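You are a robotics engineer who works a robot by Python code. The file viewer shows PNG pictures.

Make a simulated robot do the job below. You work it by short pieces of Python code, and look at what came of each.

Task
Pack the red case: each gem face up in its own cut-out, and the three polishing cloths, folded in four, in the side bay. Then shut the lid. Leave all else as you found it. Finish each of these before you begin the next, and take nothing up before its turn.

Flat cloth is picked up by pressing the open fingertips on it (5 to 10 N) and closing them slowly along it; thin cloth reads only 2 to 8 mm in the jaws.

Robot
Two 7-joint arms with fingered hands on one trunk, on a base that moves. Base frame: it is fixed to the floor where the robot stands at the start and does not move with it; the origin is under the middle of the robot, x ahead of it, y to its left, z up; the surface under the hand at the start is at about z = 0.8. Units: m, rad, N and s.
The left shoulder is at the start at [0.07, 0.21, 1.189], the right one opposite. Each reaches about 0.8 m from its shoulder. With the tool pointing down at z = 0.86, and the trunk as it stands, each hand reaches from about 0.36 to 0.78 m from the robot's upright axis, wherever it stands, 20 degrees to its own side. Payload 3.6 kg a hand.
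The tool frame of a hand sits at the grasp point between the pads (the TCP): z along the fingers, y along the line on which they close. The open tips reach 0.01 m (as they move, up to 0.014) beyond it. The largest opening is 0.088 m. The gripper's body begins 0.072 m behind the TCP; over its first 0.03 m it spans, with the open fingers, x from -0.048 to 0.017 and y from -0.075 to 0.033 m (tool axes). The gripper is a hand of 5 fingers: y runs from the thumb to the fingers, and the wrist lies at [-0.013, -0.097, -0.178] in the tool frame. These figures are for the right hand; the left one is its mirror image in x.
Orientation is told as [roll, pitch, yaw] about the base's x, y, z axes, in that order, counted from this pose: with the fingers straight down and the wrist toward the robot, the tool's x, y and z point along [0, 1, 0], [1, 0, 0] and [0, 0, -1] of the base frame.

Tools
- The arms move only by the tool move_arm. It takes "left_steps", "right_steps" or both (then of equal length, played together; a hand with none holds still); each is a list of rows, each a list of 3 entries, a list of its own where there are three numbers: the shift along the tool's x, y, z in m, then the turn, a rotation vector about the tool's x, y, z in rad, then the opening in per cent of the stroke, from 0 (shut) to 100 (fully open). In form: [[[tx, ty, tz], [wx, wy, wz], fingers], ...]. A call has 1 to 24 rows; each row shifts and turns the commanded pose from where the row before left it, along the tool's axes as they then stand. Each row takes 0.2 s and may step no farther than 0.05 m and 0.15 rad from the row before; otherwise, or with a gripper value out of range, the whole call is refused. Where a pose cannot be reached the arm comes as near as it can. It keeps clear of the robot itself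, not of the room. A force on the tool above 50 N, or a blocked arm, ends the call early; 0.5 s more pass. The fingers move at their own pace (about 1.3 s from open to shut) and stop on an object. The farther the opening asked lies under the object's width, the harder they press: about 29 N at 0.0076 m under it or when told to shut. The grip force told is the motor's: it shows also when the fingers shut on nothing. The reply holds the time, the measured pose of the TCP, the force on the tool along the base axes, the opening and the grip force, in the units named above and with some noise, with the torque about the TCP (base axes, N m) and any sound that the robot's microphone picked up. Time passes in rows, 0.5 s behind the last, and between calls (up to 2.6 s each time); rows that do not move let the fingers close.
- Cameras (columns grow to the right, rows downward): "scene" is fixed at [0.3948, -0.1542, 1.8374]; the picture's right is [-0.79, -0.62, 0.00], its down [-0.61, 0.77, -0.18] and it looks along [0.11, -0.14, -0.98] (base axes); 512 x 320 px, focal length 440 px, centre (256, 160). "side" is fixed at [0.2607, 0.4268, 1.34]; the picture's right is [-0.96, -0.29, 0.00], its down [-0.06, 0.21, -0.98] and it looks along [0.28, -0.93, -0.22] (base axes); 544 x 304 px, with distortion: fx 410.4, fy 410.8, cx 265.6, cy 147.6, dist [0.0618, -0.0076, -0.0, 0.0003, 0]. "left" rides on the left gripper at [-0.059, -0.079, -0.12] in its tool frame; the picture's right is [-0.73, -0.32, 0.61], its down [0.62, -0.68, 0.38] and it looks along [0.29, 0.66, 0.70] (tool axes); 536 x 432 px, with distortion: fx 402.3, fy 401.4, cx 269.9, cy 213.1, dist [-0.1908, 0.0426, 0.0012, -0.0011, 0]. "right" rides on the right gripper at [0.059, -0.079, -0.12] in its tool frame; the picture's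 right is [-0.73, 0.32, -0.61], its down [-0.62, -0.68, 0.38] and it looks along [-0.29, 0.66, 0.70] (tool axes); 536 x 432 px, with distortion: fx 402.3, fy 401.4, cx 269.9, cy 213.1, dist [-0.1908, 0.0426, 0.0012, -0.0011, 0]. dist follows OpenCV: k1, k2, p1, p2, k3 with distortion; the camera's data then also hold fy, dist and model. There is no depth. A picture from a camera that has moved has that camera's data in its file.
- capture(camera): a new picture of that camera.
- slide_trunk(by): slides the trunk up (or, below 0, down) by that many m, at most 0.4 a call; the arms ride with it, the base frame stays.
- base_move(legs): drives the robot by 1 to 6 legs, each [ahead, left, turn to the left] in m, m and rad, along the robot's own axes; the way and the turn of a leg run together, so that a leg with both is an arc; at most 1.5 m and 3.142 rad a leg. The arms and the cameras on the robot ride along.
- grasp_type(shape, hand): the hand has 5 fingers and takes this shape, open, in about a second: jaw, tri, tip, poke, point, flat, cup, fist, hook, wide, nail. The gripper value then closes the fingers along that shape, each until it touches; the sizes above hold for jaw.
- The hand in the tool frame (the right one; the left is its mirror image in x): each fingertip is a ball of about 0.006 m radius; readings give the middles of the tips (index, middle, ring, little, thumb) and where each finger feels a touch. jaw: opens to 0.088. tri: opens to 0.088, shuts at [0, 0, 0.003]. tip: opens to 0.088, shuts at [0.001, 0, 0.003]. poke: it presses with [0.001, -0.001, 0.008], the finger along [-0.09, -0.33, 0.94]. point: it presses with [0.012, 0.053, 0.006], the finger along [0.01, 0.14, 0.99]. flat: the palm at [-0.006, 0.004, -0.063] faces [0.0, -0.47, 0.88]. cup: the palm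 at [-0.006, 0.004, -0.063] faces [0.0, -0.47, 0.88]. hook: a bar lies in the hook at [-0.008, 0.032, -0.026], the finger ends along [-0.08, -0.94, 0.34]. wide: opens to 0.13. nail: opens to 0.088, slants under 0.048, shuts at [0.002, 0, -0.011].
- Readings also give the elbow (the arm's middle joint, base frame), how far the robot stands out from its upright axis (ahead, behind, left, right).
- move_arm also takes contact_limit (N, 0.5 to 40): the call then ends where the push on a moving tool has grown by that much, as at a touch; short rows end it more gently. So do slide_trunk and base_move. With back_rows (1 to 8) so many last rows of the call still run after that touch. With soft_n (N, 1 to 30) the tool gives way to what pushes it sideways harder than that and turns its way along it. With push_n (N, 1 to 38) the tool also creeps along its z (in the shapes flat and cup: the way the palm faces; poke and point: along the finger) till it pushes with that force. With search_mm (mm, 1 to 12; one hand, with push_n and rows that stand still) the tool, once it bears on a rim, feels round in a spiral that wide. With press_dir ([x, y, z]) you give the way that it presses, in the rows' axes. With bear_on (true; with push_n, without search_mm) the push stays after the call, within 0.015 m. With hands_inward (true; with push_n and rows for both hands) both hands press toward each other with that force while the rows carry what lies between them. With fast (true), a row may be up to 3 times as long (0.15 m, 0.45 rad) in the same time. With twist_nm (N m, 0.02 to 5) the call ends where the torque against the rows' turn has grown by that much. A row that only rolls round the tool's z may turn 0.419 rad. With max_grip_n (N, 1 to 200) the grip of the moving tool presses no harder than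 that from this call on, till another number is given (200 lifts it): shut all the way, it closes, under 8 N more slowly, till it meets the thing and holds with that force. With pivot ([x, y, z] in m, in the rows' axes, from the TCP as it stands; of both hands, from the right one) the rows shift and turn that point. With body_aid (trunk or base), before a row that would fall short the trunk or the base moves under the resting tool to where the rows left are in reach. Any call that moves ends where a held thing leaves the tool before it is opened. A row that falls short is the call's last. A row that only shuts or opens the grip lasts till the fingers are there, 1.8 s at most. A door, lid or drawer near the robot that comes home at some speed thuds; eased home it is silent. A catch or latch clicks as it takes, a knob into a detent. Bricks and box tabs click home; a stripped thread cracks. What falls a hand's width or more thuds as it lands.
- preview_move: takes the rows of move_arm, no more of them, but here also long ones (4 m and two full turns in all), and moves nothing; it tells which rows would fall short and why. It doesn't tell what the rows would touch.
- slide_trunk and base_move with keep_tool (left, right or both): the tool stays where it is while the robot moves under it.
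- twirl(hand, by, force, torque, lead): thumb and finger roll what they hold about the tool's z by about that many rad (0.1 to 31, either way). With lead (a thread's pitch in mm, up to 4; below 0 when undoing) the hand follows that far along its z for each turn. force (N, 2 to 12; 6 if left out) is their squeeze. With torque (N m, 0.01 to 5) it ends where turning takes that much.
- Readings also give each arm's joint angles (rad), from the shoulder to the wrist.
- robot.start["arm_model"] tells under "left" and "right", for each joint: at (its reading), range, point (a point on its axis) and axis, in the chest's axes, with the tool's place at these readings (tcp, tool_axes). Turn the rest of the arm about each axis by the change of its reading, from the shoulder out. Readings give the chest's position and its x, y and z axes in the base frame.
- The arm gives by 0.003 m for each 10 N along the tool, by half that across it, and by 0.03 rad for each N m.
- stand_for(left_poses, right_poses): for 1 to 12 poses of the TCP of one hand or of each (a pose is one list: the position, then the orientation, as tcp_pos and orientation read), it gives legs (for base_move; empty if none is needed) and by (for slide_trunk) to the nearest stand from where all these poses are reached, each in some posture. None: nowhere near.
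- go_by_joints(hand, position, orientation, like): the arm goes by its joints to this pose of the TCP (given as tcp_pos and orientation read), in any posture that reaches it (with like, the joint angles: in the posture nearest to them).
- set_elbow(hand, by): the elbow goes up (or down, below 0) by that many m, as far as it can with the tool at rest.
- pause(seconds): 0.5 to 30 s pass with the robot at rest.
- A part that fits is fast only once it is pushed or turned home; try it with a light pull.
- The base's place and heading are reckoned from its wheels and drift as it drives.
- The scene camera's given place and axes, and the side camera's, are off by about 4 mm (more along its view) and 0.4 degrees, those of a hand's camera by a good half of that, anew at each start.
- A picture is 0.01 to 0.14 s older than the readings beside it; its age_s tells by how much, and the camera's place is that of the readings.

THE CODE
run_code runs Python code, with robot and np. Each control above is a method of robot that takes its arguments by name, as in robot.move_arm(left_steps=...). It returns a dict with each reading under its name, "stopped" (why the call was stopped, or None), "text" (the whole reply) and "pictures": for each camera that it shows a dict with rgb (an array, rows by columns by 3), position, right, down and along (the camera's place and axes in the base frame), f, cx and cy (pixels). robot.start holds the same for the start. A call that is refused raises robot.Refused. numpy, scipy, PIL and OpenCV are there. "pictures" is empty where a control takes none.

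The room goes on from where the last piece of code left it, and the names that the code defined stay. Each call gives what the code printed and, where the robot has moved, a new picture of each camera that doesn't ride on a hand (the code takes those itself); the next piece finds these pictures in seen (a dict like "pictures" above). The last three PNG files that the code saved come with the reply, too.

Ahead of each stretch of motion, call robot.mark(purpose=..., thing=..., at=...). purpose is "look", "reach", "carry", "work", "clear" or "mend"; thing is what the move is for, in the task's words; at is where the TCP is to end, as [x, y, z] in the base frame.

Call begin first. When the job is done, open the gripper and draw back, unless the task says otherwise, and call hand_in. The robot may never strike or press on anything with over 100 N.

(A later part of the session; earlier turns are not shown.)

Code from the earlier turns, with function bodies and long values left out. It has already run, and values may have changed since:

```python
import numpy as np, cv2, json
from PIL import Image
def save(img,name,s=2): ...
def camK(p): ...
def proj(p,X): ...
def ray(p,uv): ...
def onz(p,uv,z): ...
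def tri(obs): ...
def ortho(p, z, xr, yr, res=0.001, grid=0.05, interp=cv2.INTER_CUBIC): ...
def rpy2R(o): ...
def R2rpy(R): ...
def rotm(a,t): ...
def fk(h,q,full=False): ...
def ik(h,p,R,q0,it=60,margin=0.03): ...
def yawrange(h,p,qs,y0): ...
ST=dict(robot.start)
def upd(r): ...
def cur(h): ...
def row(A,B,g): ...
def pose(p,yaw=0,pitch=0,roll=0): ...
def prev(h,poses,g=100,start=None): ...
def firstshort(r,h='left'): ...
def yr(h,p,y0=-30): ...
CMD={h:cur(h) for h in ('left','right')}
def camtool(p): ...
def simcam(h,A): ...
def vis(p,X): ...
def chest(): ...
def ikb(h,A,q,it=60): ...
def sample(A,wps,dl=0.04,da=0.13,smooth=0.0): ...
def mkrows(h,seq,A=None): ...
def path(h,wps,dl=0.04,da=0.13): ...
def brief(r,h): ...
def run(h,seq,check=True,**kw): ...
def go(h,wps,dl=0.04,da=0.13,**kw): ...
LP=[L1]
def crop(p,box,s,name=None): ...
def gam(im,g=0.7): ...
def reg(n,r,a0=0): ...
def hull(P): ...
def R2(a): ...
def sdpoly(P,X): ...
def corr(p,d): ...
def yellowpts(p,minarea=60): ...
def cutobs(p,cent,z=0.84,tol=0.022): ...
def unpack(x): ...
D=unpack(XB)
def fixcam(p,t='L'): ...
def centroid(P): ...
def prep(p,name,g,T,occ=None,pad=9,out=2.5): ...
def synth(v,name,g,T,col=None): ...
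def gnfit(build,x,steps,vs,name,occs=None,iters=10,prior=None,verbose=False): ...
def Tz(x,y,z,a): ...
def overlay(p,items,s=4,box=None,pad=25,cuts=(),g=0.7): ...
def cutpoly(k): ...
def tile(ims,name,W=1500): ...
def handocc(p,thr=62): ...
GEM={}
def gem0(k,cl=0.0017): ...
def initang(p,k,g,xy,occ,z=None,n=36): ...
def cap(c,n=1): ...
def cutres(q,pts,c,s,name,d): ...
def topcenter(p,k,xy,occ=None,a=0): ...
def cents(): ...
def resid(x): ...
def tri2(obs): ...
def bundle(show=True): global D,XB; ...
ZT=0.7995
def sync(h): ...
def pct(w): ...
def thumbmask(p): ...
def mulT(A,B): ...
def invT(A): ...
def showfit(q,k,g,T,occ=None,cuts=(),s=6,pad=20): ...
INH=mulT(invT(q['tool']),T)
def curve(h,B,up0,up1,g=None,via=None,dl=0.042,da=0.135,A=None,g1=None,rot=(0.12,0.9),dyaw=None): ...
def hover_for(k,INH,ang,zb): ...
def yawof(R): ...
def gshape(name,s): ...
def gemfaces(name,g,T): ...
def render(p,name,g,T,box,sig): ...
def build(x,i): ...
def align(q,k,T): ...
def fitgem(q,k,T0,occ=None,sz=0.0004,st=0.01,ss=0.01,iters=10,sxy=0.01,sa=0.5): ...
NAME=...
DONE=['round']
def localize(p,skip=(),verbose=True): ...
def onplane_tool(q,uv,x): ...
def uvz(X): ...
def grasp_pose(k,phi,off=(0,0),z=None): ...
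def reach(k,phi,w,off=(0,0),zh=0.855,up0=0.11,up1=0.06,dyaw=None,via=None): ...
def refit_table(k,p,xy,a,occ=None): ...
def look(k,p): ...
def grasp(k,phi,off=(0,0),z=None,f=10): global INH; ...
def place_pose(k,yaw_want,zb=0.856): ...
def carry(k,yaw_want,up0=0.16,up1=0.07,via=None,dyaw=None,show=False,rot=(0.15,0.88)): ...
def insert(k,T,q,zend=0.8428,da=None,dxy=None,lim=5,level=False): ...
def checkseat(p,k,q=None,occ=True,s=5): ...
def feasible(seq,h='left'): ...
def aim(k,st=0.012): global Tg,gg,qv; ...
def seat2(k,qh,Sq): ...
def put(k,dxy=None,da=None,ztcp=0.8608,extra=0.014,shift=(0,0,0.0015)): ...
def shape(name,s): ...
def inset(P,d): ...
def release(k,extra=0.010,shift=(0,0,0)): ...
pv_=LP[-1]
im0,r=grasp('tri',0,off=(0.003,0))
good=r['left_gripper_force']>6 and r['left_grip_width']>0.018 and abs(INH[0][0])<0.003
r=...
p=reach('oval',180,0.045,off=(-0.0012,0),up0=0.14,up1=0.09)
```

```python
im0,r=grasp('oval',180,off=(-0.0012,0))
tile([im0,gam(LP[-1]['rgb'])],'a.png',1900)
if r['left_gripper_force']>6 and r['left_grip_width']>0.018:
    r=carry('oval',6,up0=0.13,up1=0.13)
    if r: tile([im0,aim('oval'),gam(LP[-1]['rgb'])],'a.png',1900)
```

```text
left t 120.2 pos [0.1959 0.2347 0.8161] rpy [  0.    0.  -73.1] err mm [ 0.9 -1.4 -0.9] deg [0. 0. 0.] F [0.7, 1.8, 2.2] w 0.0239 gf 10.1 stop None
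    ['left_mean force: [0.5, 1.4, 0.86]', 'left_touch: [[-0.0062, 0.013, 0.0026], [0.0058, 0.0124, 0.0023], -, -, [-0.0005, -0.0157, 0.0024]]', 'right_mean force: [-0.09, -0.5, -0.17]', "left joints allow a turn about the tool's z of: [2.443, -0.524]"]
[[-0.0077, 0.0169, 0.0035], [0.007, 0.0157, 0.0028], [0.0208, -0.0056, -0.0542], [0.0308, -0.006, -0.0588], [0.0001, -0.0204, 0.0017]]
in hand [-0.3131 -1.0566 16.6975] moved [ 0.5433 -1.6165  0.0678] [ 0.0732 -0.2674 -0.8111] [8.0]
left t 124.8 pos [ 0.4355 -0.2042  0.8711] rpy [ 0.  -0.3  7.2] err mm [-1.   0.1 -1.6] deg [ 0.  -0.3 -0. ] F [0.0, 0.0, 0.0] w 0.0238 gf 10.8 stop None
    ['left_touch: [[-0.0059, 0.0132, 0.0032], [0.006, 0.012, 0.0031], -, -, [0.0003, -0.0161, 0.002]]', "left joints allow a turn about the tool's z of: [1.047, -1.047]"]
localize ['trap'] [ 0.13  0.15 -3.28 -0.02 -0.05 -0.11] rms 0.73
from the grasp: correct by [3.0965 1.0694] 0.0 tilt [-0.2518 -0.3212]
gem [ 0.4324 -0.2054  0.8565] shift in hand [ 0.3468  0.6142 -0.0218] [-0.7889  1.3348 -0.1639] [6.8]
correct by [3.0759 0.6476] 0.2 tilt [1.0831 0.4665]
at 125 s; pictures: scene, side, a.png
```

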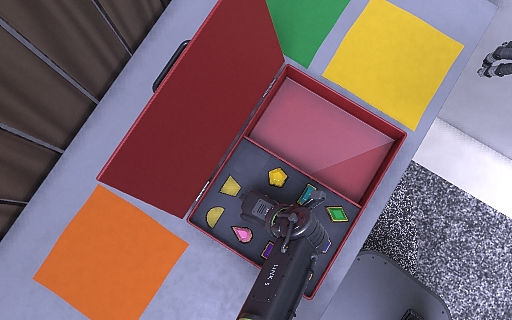

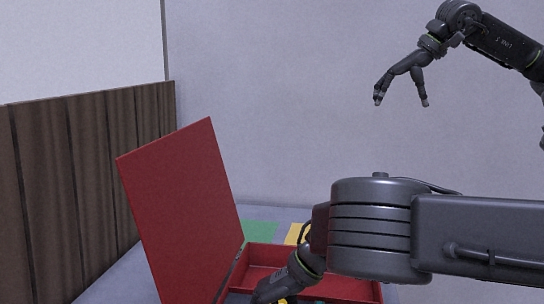

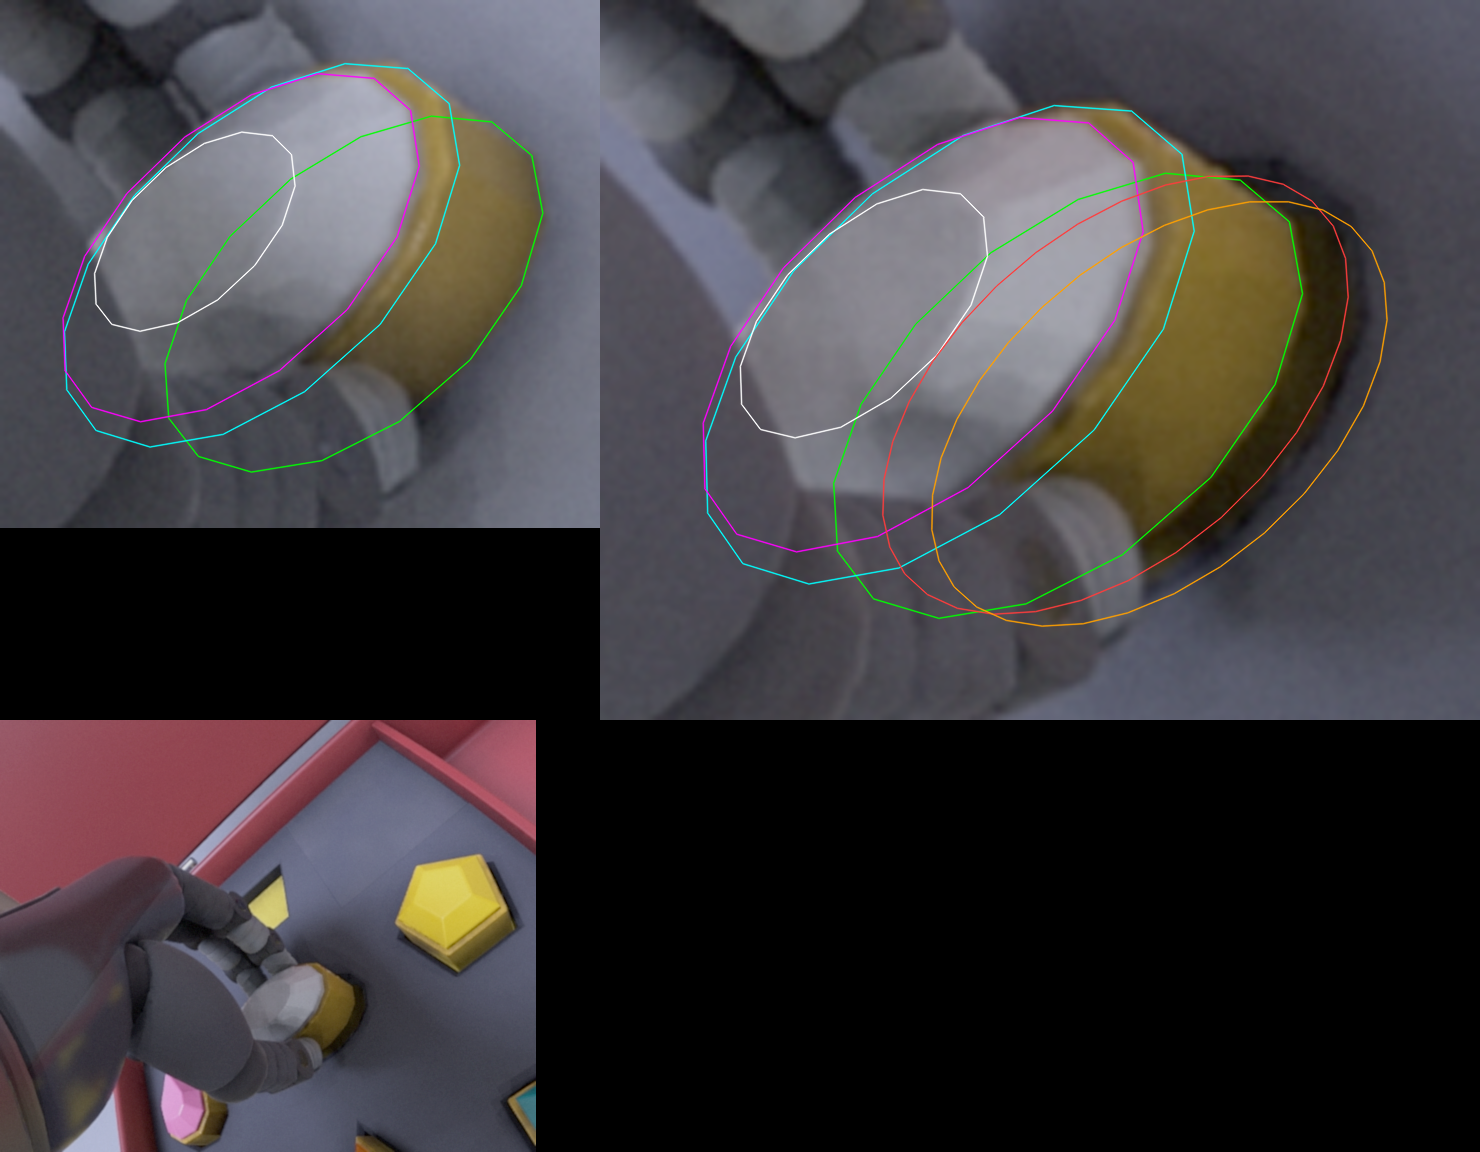

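```python
def aim2(k,st=0.012,new=False):
    global Tg,qv,gg
    if new: LP.append(cap('left',5))
    qv=fixcam(LP[-1]); qg=dict(qv,rgb=gam(qv['rgb'],0.6)); T0=mulT(qv['tool'],INH)
    d,a,t=align(qv,k,T0); print('from the grasp: correct by',d*1000,round(a,1),'tilt',t)
    Tg,xx,rms,gg=fitgem(qg,k,T0,thumbmask(qv),sz=0.0004,st=st,ss=0.004,iters=12)
    print('gem',Tg[0],'shift in hand',xx[:3]*1000,np.degrees(xx[3:6]),rms); d,a,t=align(qv,k,Tg); print('correct by',d*1000,round(a,1),'tilt',t)
    return overlay(dict(qv,rgb=gam(qv['rgb'],0.5)),[(k,gg,Tg)],5,pad=20,g=1,cuts=[k])
im=aim2('oval')
tile([im,overlay(qv,[],5,cuts=['trap'],pad=12),overlay(qv,[],4,cuts=['pent'],pad=12)],'a.png',1900)
```

```text
from the grasp: correct by [ 0.9209 -0.1606] 0.0 tilt [-0.2549 -0.3198]
gem [ 0.4344 -0.2043  0.8546] shift in hand [0.2062 0.537  0.1922] [-0.6803  1.4099 -0.0911] [6.8]
correct by [ 1.0592 -0.5316] 0.1 tilt [1.155  0.3598]
at 125 s; pictures: a.png
```

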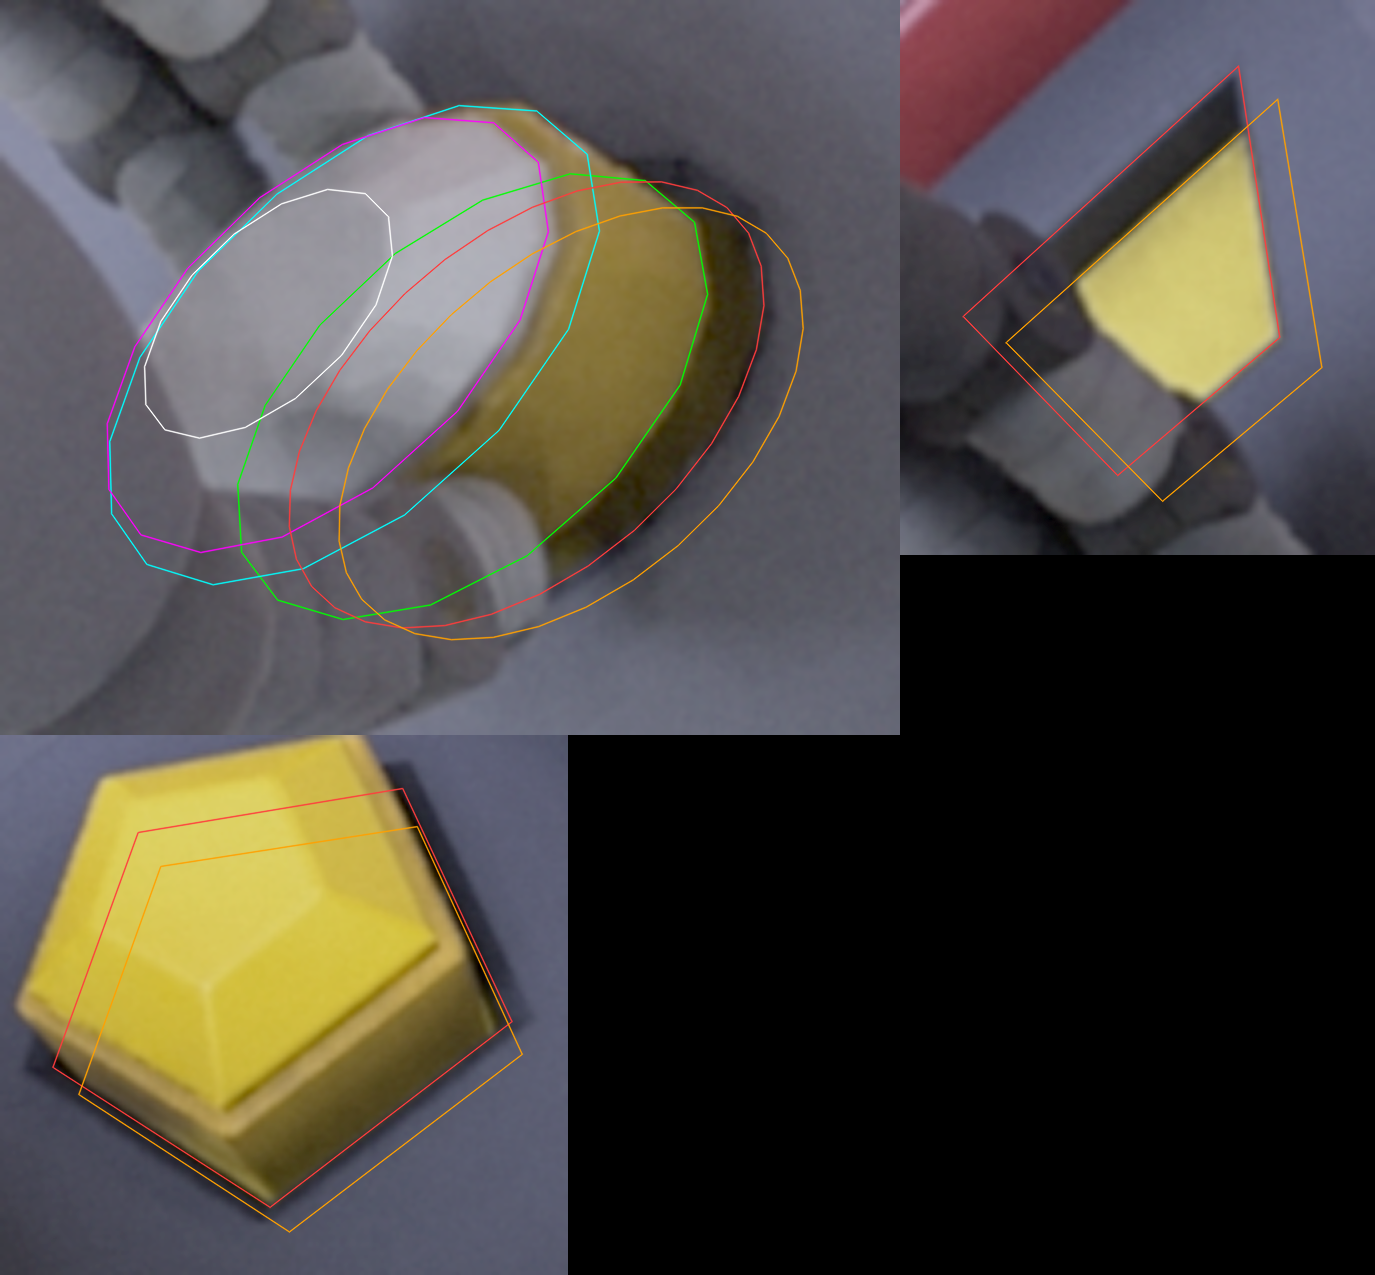

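```python
imp=checkseat(LP[-1],'pent',q=qv,occ=None)
def release(k,extra=0.010,shift=(0,0,0)):
    sync('left'); w=ST['left_grip_width']
    robot.mark(purpose='clear',thing=NAME[k],at=[float(v) for v in CMD['left'][0]+[0,0,0.03]])
    B=(CMD['left'][0]+np.array(shift),CMD['left'][1])
    r=run('left',[(B,pct(w+extra)),(B,pct(w+extra))]); DONE.append(k)
    LP.append(cap('left',4)); return checkseat(LP[-1],k,q=fixcam(LP[-1]))
put('oval',(0.001,-0.0003),0.1,extra=0.014)
tile([imp],'b.png')
```

```text
pent seat: z 0.8416 offset [0.2 0.5] turn/tilt -0.2 [-0.4 -1.1] [10.3]
left t 126.3 pos [ 0.4365 -0.2042  0.8616] rpy [ 0.1 -0.3  7.1] err mm [0.  0.3 0.8] deg [ 0.1  0.  -0.2] F [-0.5, -0.2, 0.1] w 0.0243 gf 10.4 stop None
    ['left_touch: [[-0.0072, 0.0127, 0.0035], [0.0068, 0.0122, 0.0027], -, -, [0.0003, -0.0156, 0.0022]]', "left joints allow a turn about the tool's z of: [1.047, -1.047]"]
gem bottom z 0.8451
left t 127.3 pos [ 0.4364 -0.2045  0.8631] rpy [ 0.  -0.3  7.2] err mm [-0.1 -0.3  0. ] deg [-0.1 -0.   0.1] F [0.2, -0.1, -0.2] w 0.0349 gf 0.0 stop None
    ["left joints allow a turn about the tool's z of: [1.047, -1.047]"]
oval seat: z 0.8408 offset [-0.4 -0.8] turn/tilt 3.2 [0.8 2.8] [6.8]
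[[-0.0076, 0.0244, 0.0028], [0.0071, 0.0242, 0.0025], [0.0208, -0.0053, -0.0521], [0.031, -0.0045, -0.0563], [-0.0003, -0.0253, 0.0031]]
at 127 s; pictures: scene, side, a.png, b.png
```

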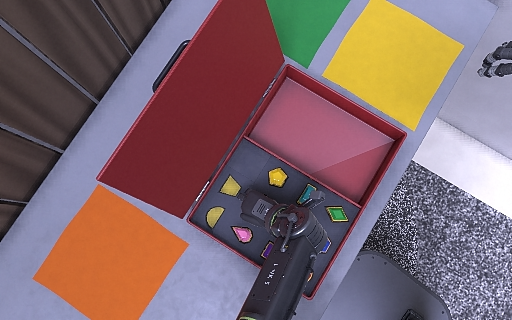

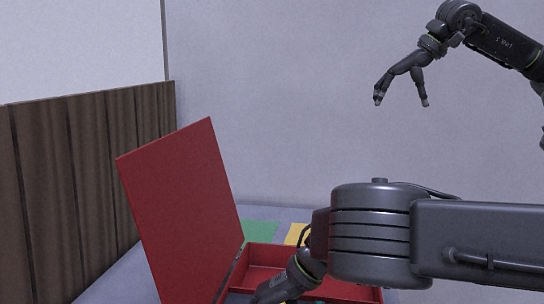

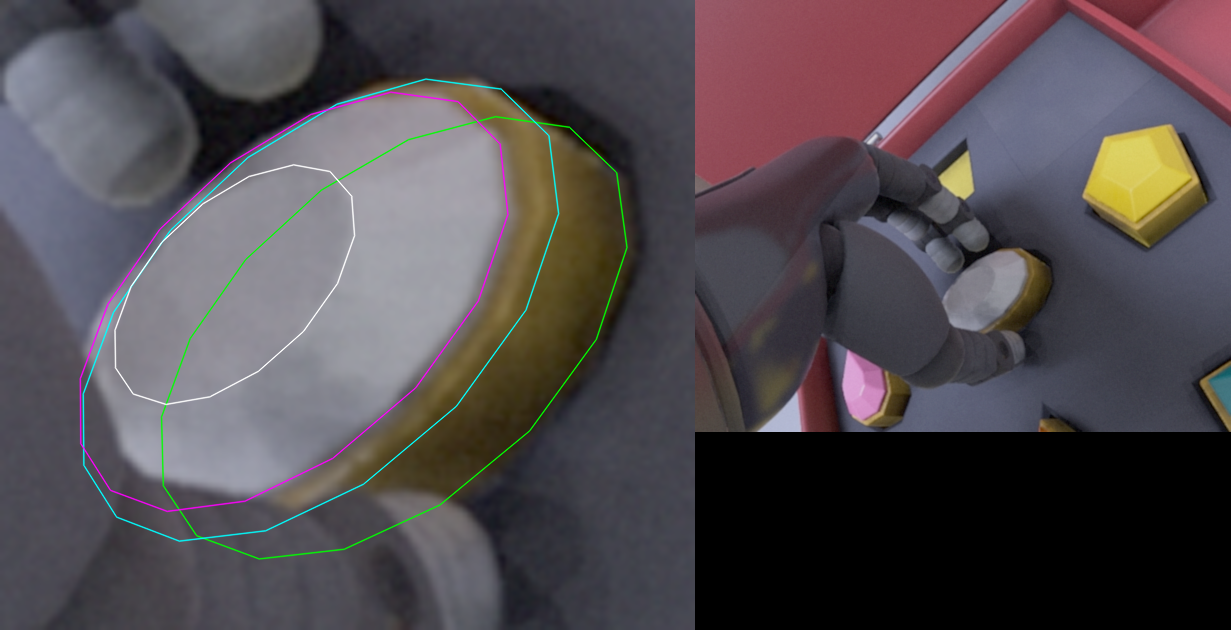

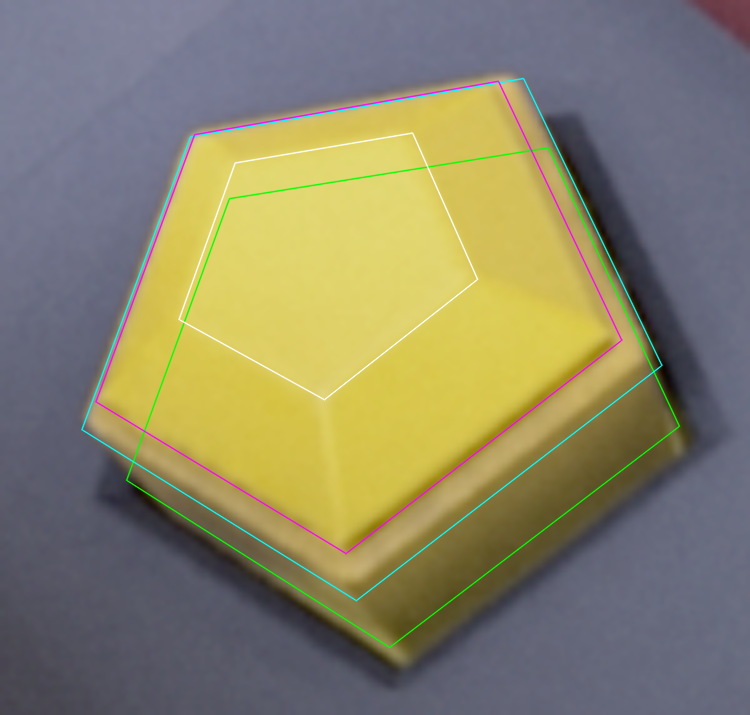

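```python
q=fixcam(pv_); qg=dict(q,rgb=gam(q['rgb'],0.7)); oc=thumbmask(q)
V=onz(q,[(563/2,551/2),(487/2,585/2)],ZT+0.019); V2=onz(fixcam(LP[1]),[(243/2,828/2),(256/2,863/2)],ZT+0.0167); print(V,V2)
def b(x,i): return dict(GEM['half']['g'],s=x[3:5]),Tz(x[0],x[1],ZT,x[2])
x0=np.r_[0.340,0.335,np.radians(114),GEM['half']['g']['s']]
x,rms=gnfit(b,x0,[3e-4,3e-4,0.02,3e-4,3e-4],[qg,dict(fixcam(LP[1]),rgb=gam(LP[1]['rgb'],0.7))],'half',[oc,None],iters=15,prior=(x0,[.01,.01,.2,.001,.001])); print(x,np.degrees(x[2]),rms,x0)
GEM['half']['T']=b(x,0)[1]
tile([overlay(qg,[('half',*b(x,0))],6,g=1),overlay(fixcam(LP[1]),[('half',*b(x,0))],6)],'b.png')
sync('left')
def chain(segs):
    A=CMD['left']; out=[]
    for B,u0,u1,dy in segs:
        s=curve('left',B,u0,u1,A=A,dyaw=dy); out+=s[1::3]+[s[-1]]; A=B
    return out
def pv(seq):
    rows=mkrows('left',seq); print(len(rows)); pr=robot.preview_move(left_steps=rows[:24]); print(pr['text'].split('\n')[0][:420])
Gt=grasp_pose('trap',-90); c=D['cut']['trap'][0]; Pt=pose([c[0],c[1],0.861],-83.6)
pv(chain([(Gt,0.12,0.12,None),(Pt,0.14,0.1,None)]))
Gh=grasp_pose('half',0); c=D['cut']['half'][0]; Ph=pose([c[0],c[1],0.861],6.4)
pv(chain([(Gh,0.12,0.12,None),(Ph,0.14,0.1,None)]))
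```

```text
[[0.3228 0.3191 0.8185]
 [0.3553 0.3356 0.8185]] [[0.3621 0.3394 0.8162]
 [0.3313 0.3235 0.8162]]
[0.338  0.3375 1.9961 0.0255 0.0229] 114.37071707551493 [6.9, 7.4] [0.34   0.335  1.9897 0.0273 0.0241]
10
every row is in reach
14
every row is in reach
at 127 s; pictures: scene, side, b.png
```

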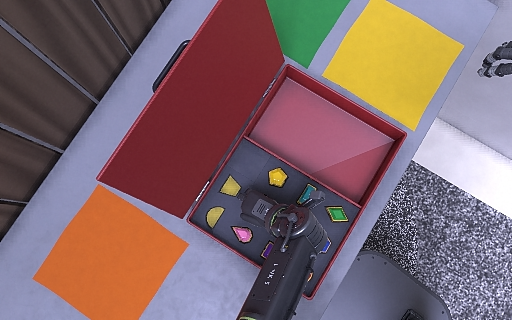

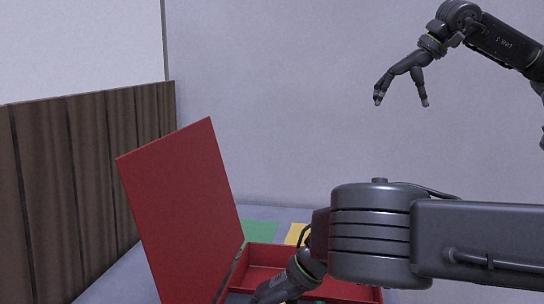

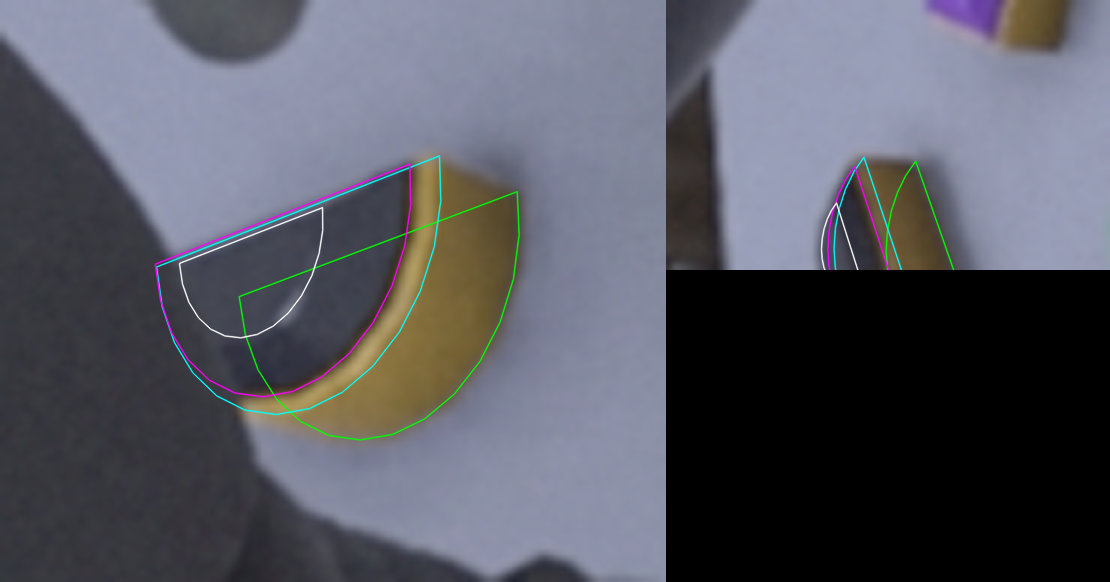

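```python
GEM['half']['g']['s']=np.array([0.026,0.0233])
p=reach('half',0,0.040,off=(0.0022,0),up0=0.15,up1=0.09)
if p is not None: look('half',p); print(ST['left_joint angles'],ST['left_elbow'])
```

```text
NOT MOVED: left hand would fall short: row 15, 16, 17 (row 15: joint 3, 6 at its end (1 is at the shoulder); short by 0.01 m and 0.052 rad; another posture of the arm reaches the last pose; with body_aid the robot looks for a place from which the rows are in reach)
left fingertips at the last pose, as now bent (base frame): [[0.335, 0.364, 0.853], [0.321, 0.358, 0.853], [0.32, 0.326, 0.908], [0.311, 0.322, 0.913], [0.348, 0.315, 0.853]]
at 127 s; pictures: scene, side
```

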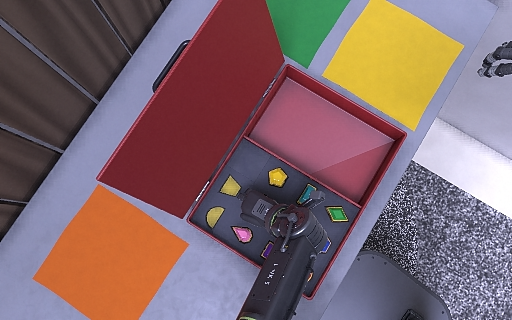

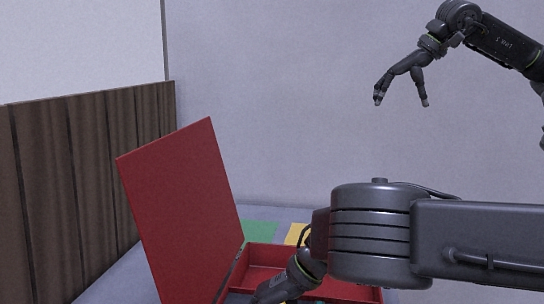

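```python
sync('left'); G=grasp_pose('half',0,(0.0022,0))
for zh in (0.85,0.84):
  for up1 in (0.05,0.02):
    for rot in ((0.2,0.92),(0.3,1.0)):
        B=(np.r_[G[0][:2],zh],G[1]); seq=curve('left',B,0.15,up1,rot=rot)
        c=D['cut']['half'][0]; Ph=pose([c[0],c[1],0.873],6.4)
        print(zh,up1,rot,len(seq),feasible(seq+[(G,40)]))
```

```text
0.85 0.05 (0.2, 0.92) 20 (17, 'joint 3, 6 at its end (1 is ')
0.85 0.05 (0.3, 1.0) 20 (None, '')
0.85 0.02 (0.2, 0.92) 19 (None, '')
0.85 0.02 (0.3, 1.0) 20 (None, '')
0.84 0.05 (0.2, 0.92) 20 (None, '')
0.84 0.05 (0.3, 1.0) 20 (None, '')
0.84 0.02 (0.2, 0.92) 20 (None, '')
0.84 0.02 (0.3, 1.0) 20 (None, '')
at 127 s; pictures: scene, side
```

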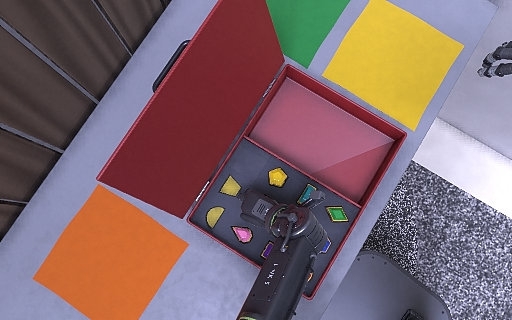

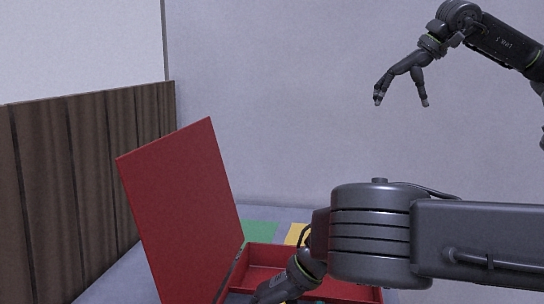

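```python
B=(np.r_[G[0][:2],0.846],G[1]); seq=curve('left',B,0.16,0.03,rot=(0.25,1.0),g1=pct(0.04))
print(np.array([s[0][0] for s in seq]).T)
robot.mark(purpose='reach',thing=NAME['half'],at=[float(v) for v in G[0]])
r=run('left',seq)
if r: LP.append(cap('left',4)); look('half',LP[-1]); print(ST['left_joint angles'],ST['left_elbow'])
```

```text
[[ 0.4355  0.4306  0.4236  0.4163  0.4089  0.4019  0.3961  0.3909  0.386   0.3813  0.3767  0.3722  0.3676  0.363   0.3581  0.3528  0.3469  0.3404  0.3371]
 [-0.1997 -0.1726 -0.1345 -0.0942 -0.0536 -0.0157  0.0162  0.0449  0.0717  0.0973  0.1224  0.1472  0.1722  0.1979  0.2246  0.2534  0.2857  0.3213  0.3395]
 [ 0.8868  0.9151  0.9292  0.9351  0.9365  0.935   0.9323  0.929   0.9252  0.9209  0.9163  0.9112  0.9057  0.8995  0.8924  0.8842  0.8737  0.8595  0.846 ]]
left t 132.5 pos [0.3375 0.339  0.8465] rpy [ -0.1   0.  114.5] err mm [ 0.4 -0.5  0.5] deg [ 0.  -0.1  0.1] F [-0.4, -1.7, -0.2] w 0.0389 gf 0.1 stop None
    ["left joints allow a turn about the tool's z of: [1.745, -0.349]"]
half [0.3378 0.3383 0.7997] 114.7 scale 1.013 [8.2]
[1.785, 0.969, -2.489, 1.473, 1.367, -1.365, 2.562] [0.144, 0.297, 1.208]
at 133 s; pictures: scene, side, a.png
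```

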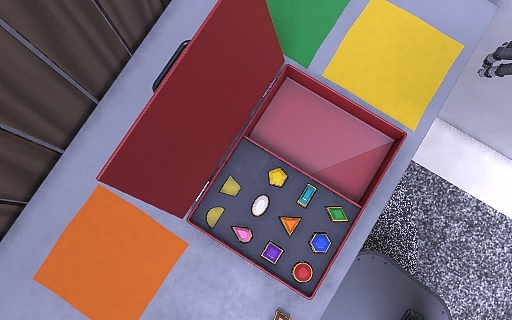

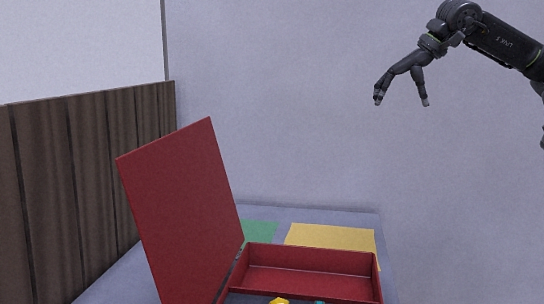

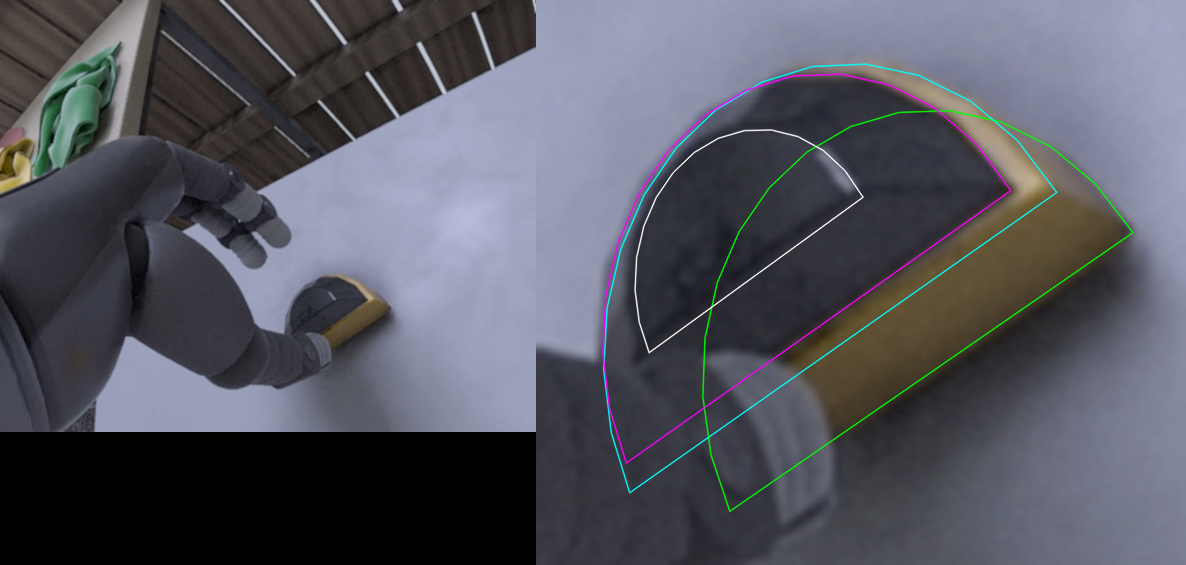

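```python
GEM['half']['g']['s']=np.array([0.0263,0.0236])
im0,r=grasp('half',0,off=(0.0022,0))
tile([im0,gam(LP[-1]['rgb'])],'a.png',1900)
B=place_pose('half',6); sync('left'); print(B[0],np.degrees(R2rpy(B[1])), R2(-D['th'])@B[0][:2])
for u0,u1,rot in ((0.04,0.16,(0.03,0.7)),(0.06,0.16,(0.03,0.7))):
    seq=curve('left',B,u0,u1,rot=rot); print(len(seq),feasible(seq))
print(np.array([np.r_[R2(-D['th'])@s[0][0][:2],s[0][0][2],np.degrees(R2rpy(s[0][1])[2])] for s in seq]))
```

```text
left t 135.2 pos [0.3367 0.3397 0.8174] rpy [  0.1   0.  114.5] err mm [-0.2 -0.6  0.4] deg [-0.   0.1 -0.2] F [-0.7, -1.4, -0.3] w 0.0191 gf 9.7 stop None
    ['left_mean force: [-0.56, -1.43, -0.48]', 'left_touch: [[-0.0071, 0.012, 0.003], [0.0056, 0.0116, 0.0032], -, -, [0.0002, -0.0125, 0.003]]', 'right_mean force: [-0.6, -0.98, -0.02]', "left joints allow a turn about the tool's z of: [1.745, -0.524]"]
[[-0.0081, 0.015, 0.004], [0.0066, 0.0158, 0.0027], [0.0208, -0.0065, -0.0507], [0.0297, -0.0062, -0.0566], [0.0003, -0.0165, 0.0019]]
in hand [-0.9596  0.0193 17.3527] moved [-0.3429  1.9721  0.3486] [-0.5505 -0.4478 -2.3225] [9.7]
[ 0.5032 -0.1216  0.8734] [0.     0.     8.5018] [ 0.4866 -0.1769]
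20 (None, '')
20 (None, '')
[[  0.3753   0.2883   0.8364 113.5256]
 [  0.3821   0.2595   0.8566 106.598 ]
 [  0.3882   0.2341   0.8699  99.2105]
 [  0.3937   0.2114   0.8802  91.823 ]
 [  0.3987   0.1904   0.8888  84.4356]
 [  0.4035   0.1702   0.8964  77.0481]
 [  0.4082   0.1506   0.9032  69.6606]
 [  0.4128   0.1312   0.9094  62.2731]
 [  0.4175   0.1117   0.9152  54.8856]
 [  0.4223   0.0918   0.9206  47.4981]
 [  0.4272   0.0712   0.9257  40.1106]
 [  0.4324   0.0493   0.9305  32.7231]
 [  0.4381   0.0255   0.935   25.3356]
 [  0.4447  -0.0017   0.9392  17.9481]
 [  0.4529  -0.0362   0.9425  10.6017]
 [  0.4622  -0.0752   0.9431   8.5018]
 [  0.4715  -0.1139   0.9384   8.5018]
 [  0.4802  -0.1501   0.924    8.5018]
 [  0.4857  -0.1734   0.8952   8.5018]
 [  0.4866  -0.1769   0.8734   8.5018]]
at 135 s; pictures: scene, side, a.png
```

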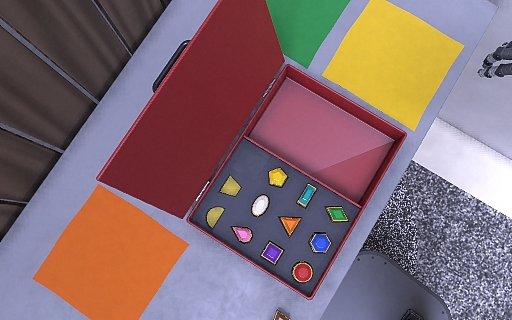

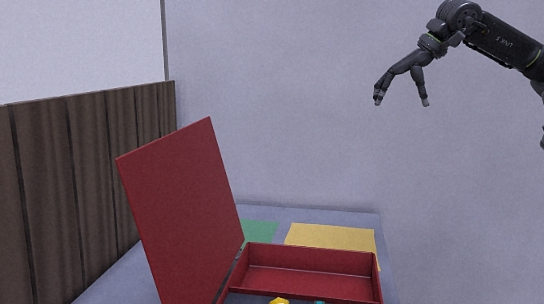

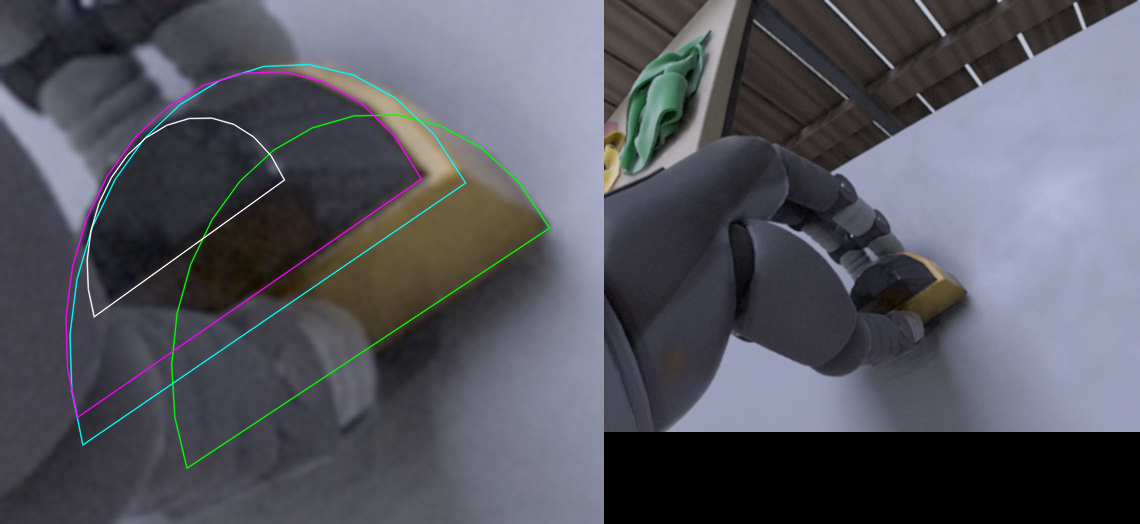

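```python
robot.mark(purpose='carry',thing=NAME['half'],at=[float(v) for v in B[0]-[0,0,0.012]])
r=run('left',seq)
if r:
    im=aim2('half',new=True); tile([im,gam(LP[-1]['rgb']),overlay(qv,[],4,cuts=['trap'],pad=12)],'a.png',1900)
    Image.fromarray(gam(crop(qv,(225,215,385,365),6),0.5)).save('b.png')
```

```text
left t 140.6 pos [ 0.5039 -0.1209  0.8717] rpy [-0.1  0.   8.6] err mm [ 0.7  0.7 -1.7] deg [-0.1 -0.   0.1] F [0.0, -0.3, 0.3] w 0.0191 gf 9.8 stop None
    ['left_touch: [[-0.0077, 0.0121, 0.0024], [0.0058, 0.0126, 0.0035], -, -, [0.0005, -0.013, 0.0035]]', "left joints allow a turn about the tool's z of: [0.698, -1.047]"]
from the grasp: correct by [-0.6683 -0.6586] -0.1 tilt [0.6284 0.5011]
gem [ 0.5027 -0.1217  0.8547] shift in hand [-1.048   0.1011  0.3498] [0.4274 1.3378 0.3428] [8.2]
correct by [ 0.7061 -0.8622] -0.4 tilt [1.9641 0.0816]
at 141 s; pictures: scene, side, a.png, b.png
```

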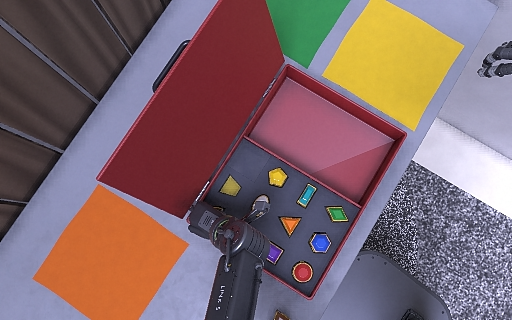

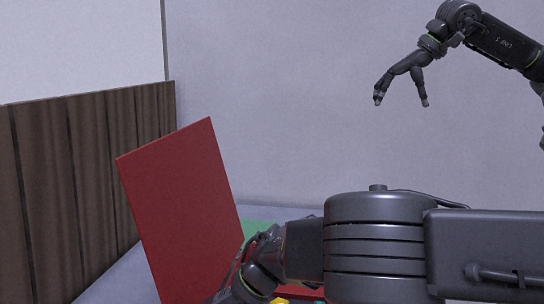

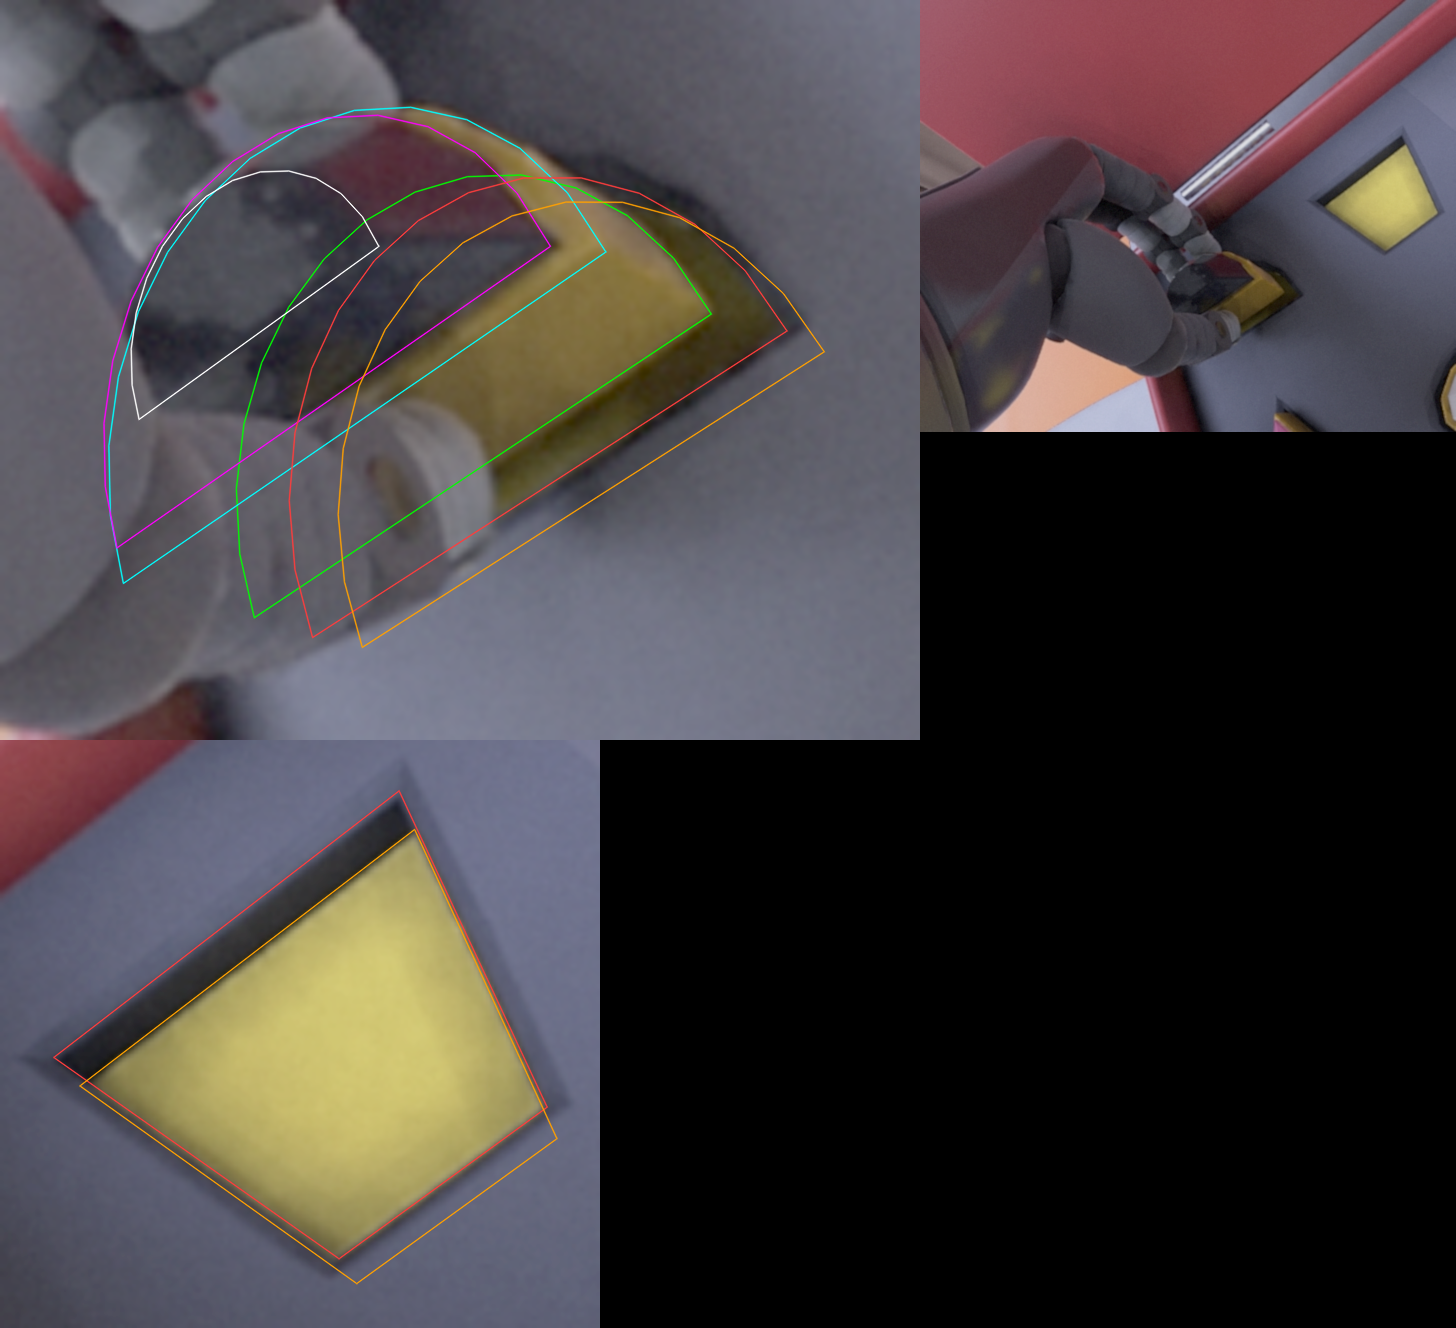

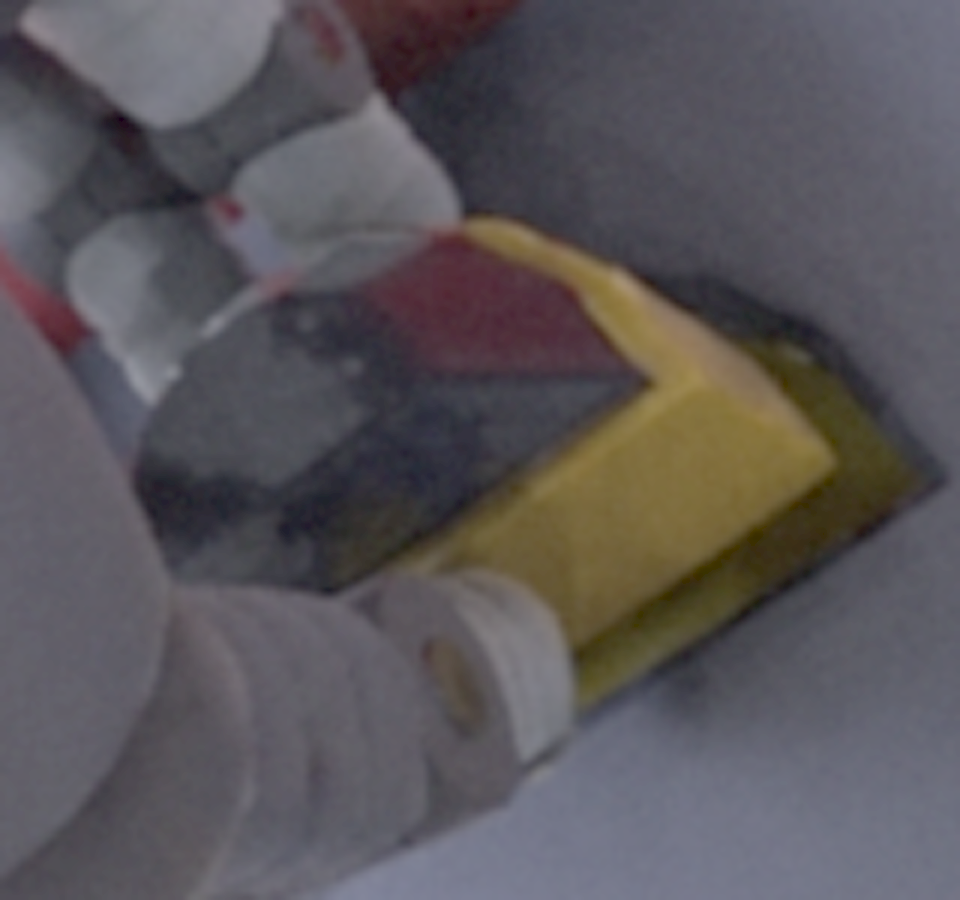

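```python
put('half',(0.0003,-0.0008),-0.3,extra=0.011,shift=(-0.001,0,0.0015))
```

```text
left t 141.8 pos [ 0.5042 -0.1218  0.8619] rpy [0.  0.  8.1] err mm [-0.  -0.1  1.1] deg [ 0.1  0.  -0.2] F [-0.2, -0.7, 1.4] w 0.0191 gf 9.9 stop None
    ['left_touch: [[-0.0068, 0.0123, 0.0026], [0.0055, 0.0122, 0.0034], -, -, [-0.0012, -0.0136, 0.0027]]', "left joints allow a turn about the tool's z of: [0.698, -1.047]"]
gem bottom z 0.8449
left t 142.9 pos [ 0.5025 -0.1213  0.8627] rpy [0.  0.  8.1] err mm [-0.7  0.5 -0.7] deg [0. 0. 0.] F [-0.8, 0.0, -0.4] w 0.0272 gf 0.1 stop None
    ['left_touch: [-, [0.0064, 0.0383, -0.0068], -, -, -]', "left joints allow a turn about the tool's z of: [0.698, -1.047]"]
half seat: z 0.8389 offset [-0.5 -0. ] turn/tilt 1.7 [-0.4  3.6] [9.1]
[[-0.0081, 0.0226, 0.0038], [0.0067, 0.0196, 0.0029], [0.0208, -0.0046, -0.0524], [0.0314, -0.0065, -0.0586], [-0.0006, -0.0216, 0.0025]]
at 143 s; pictures: scene, side, a.png
```

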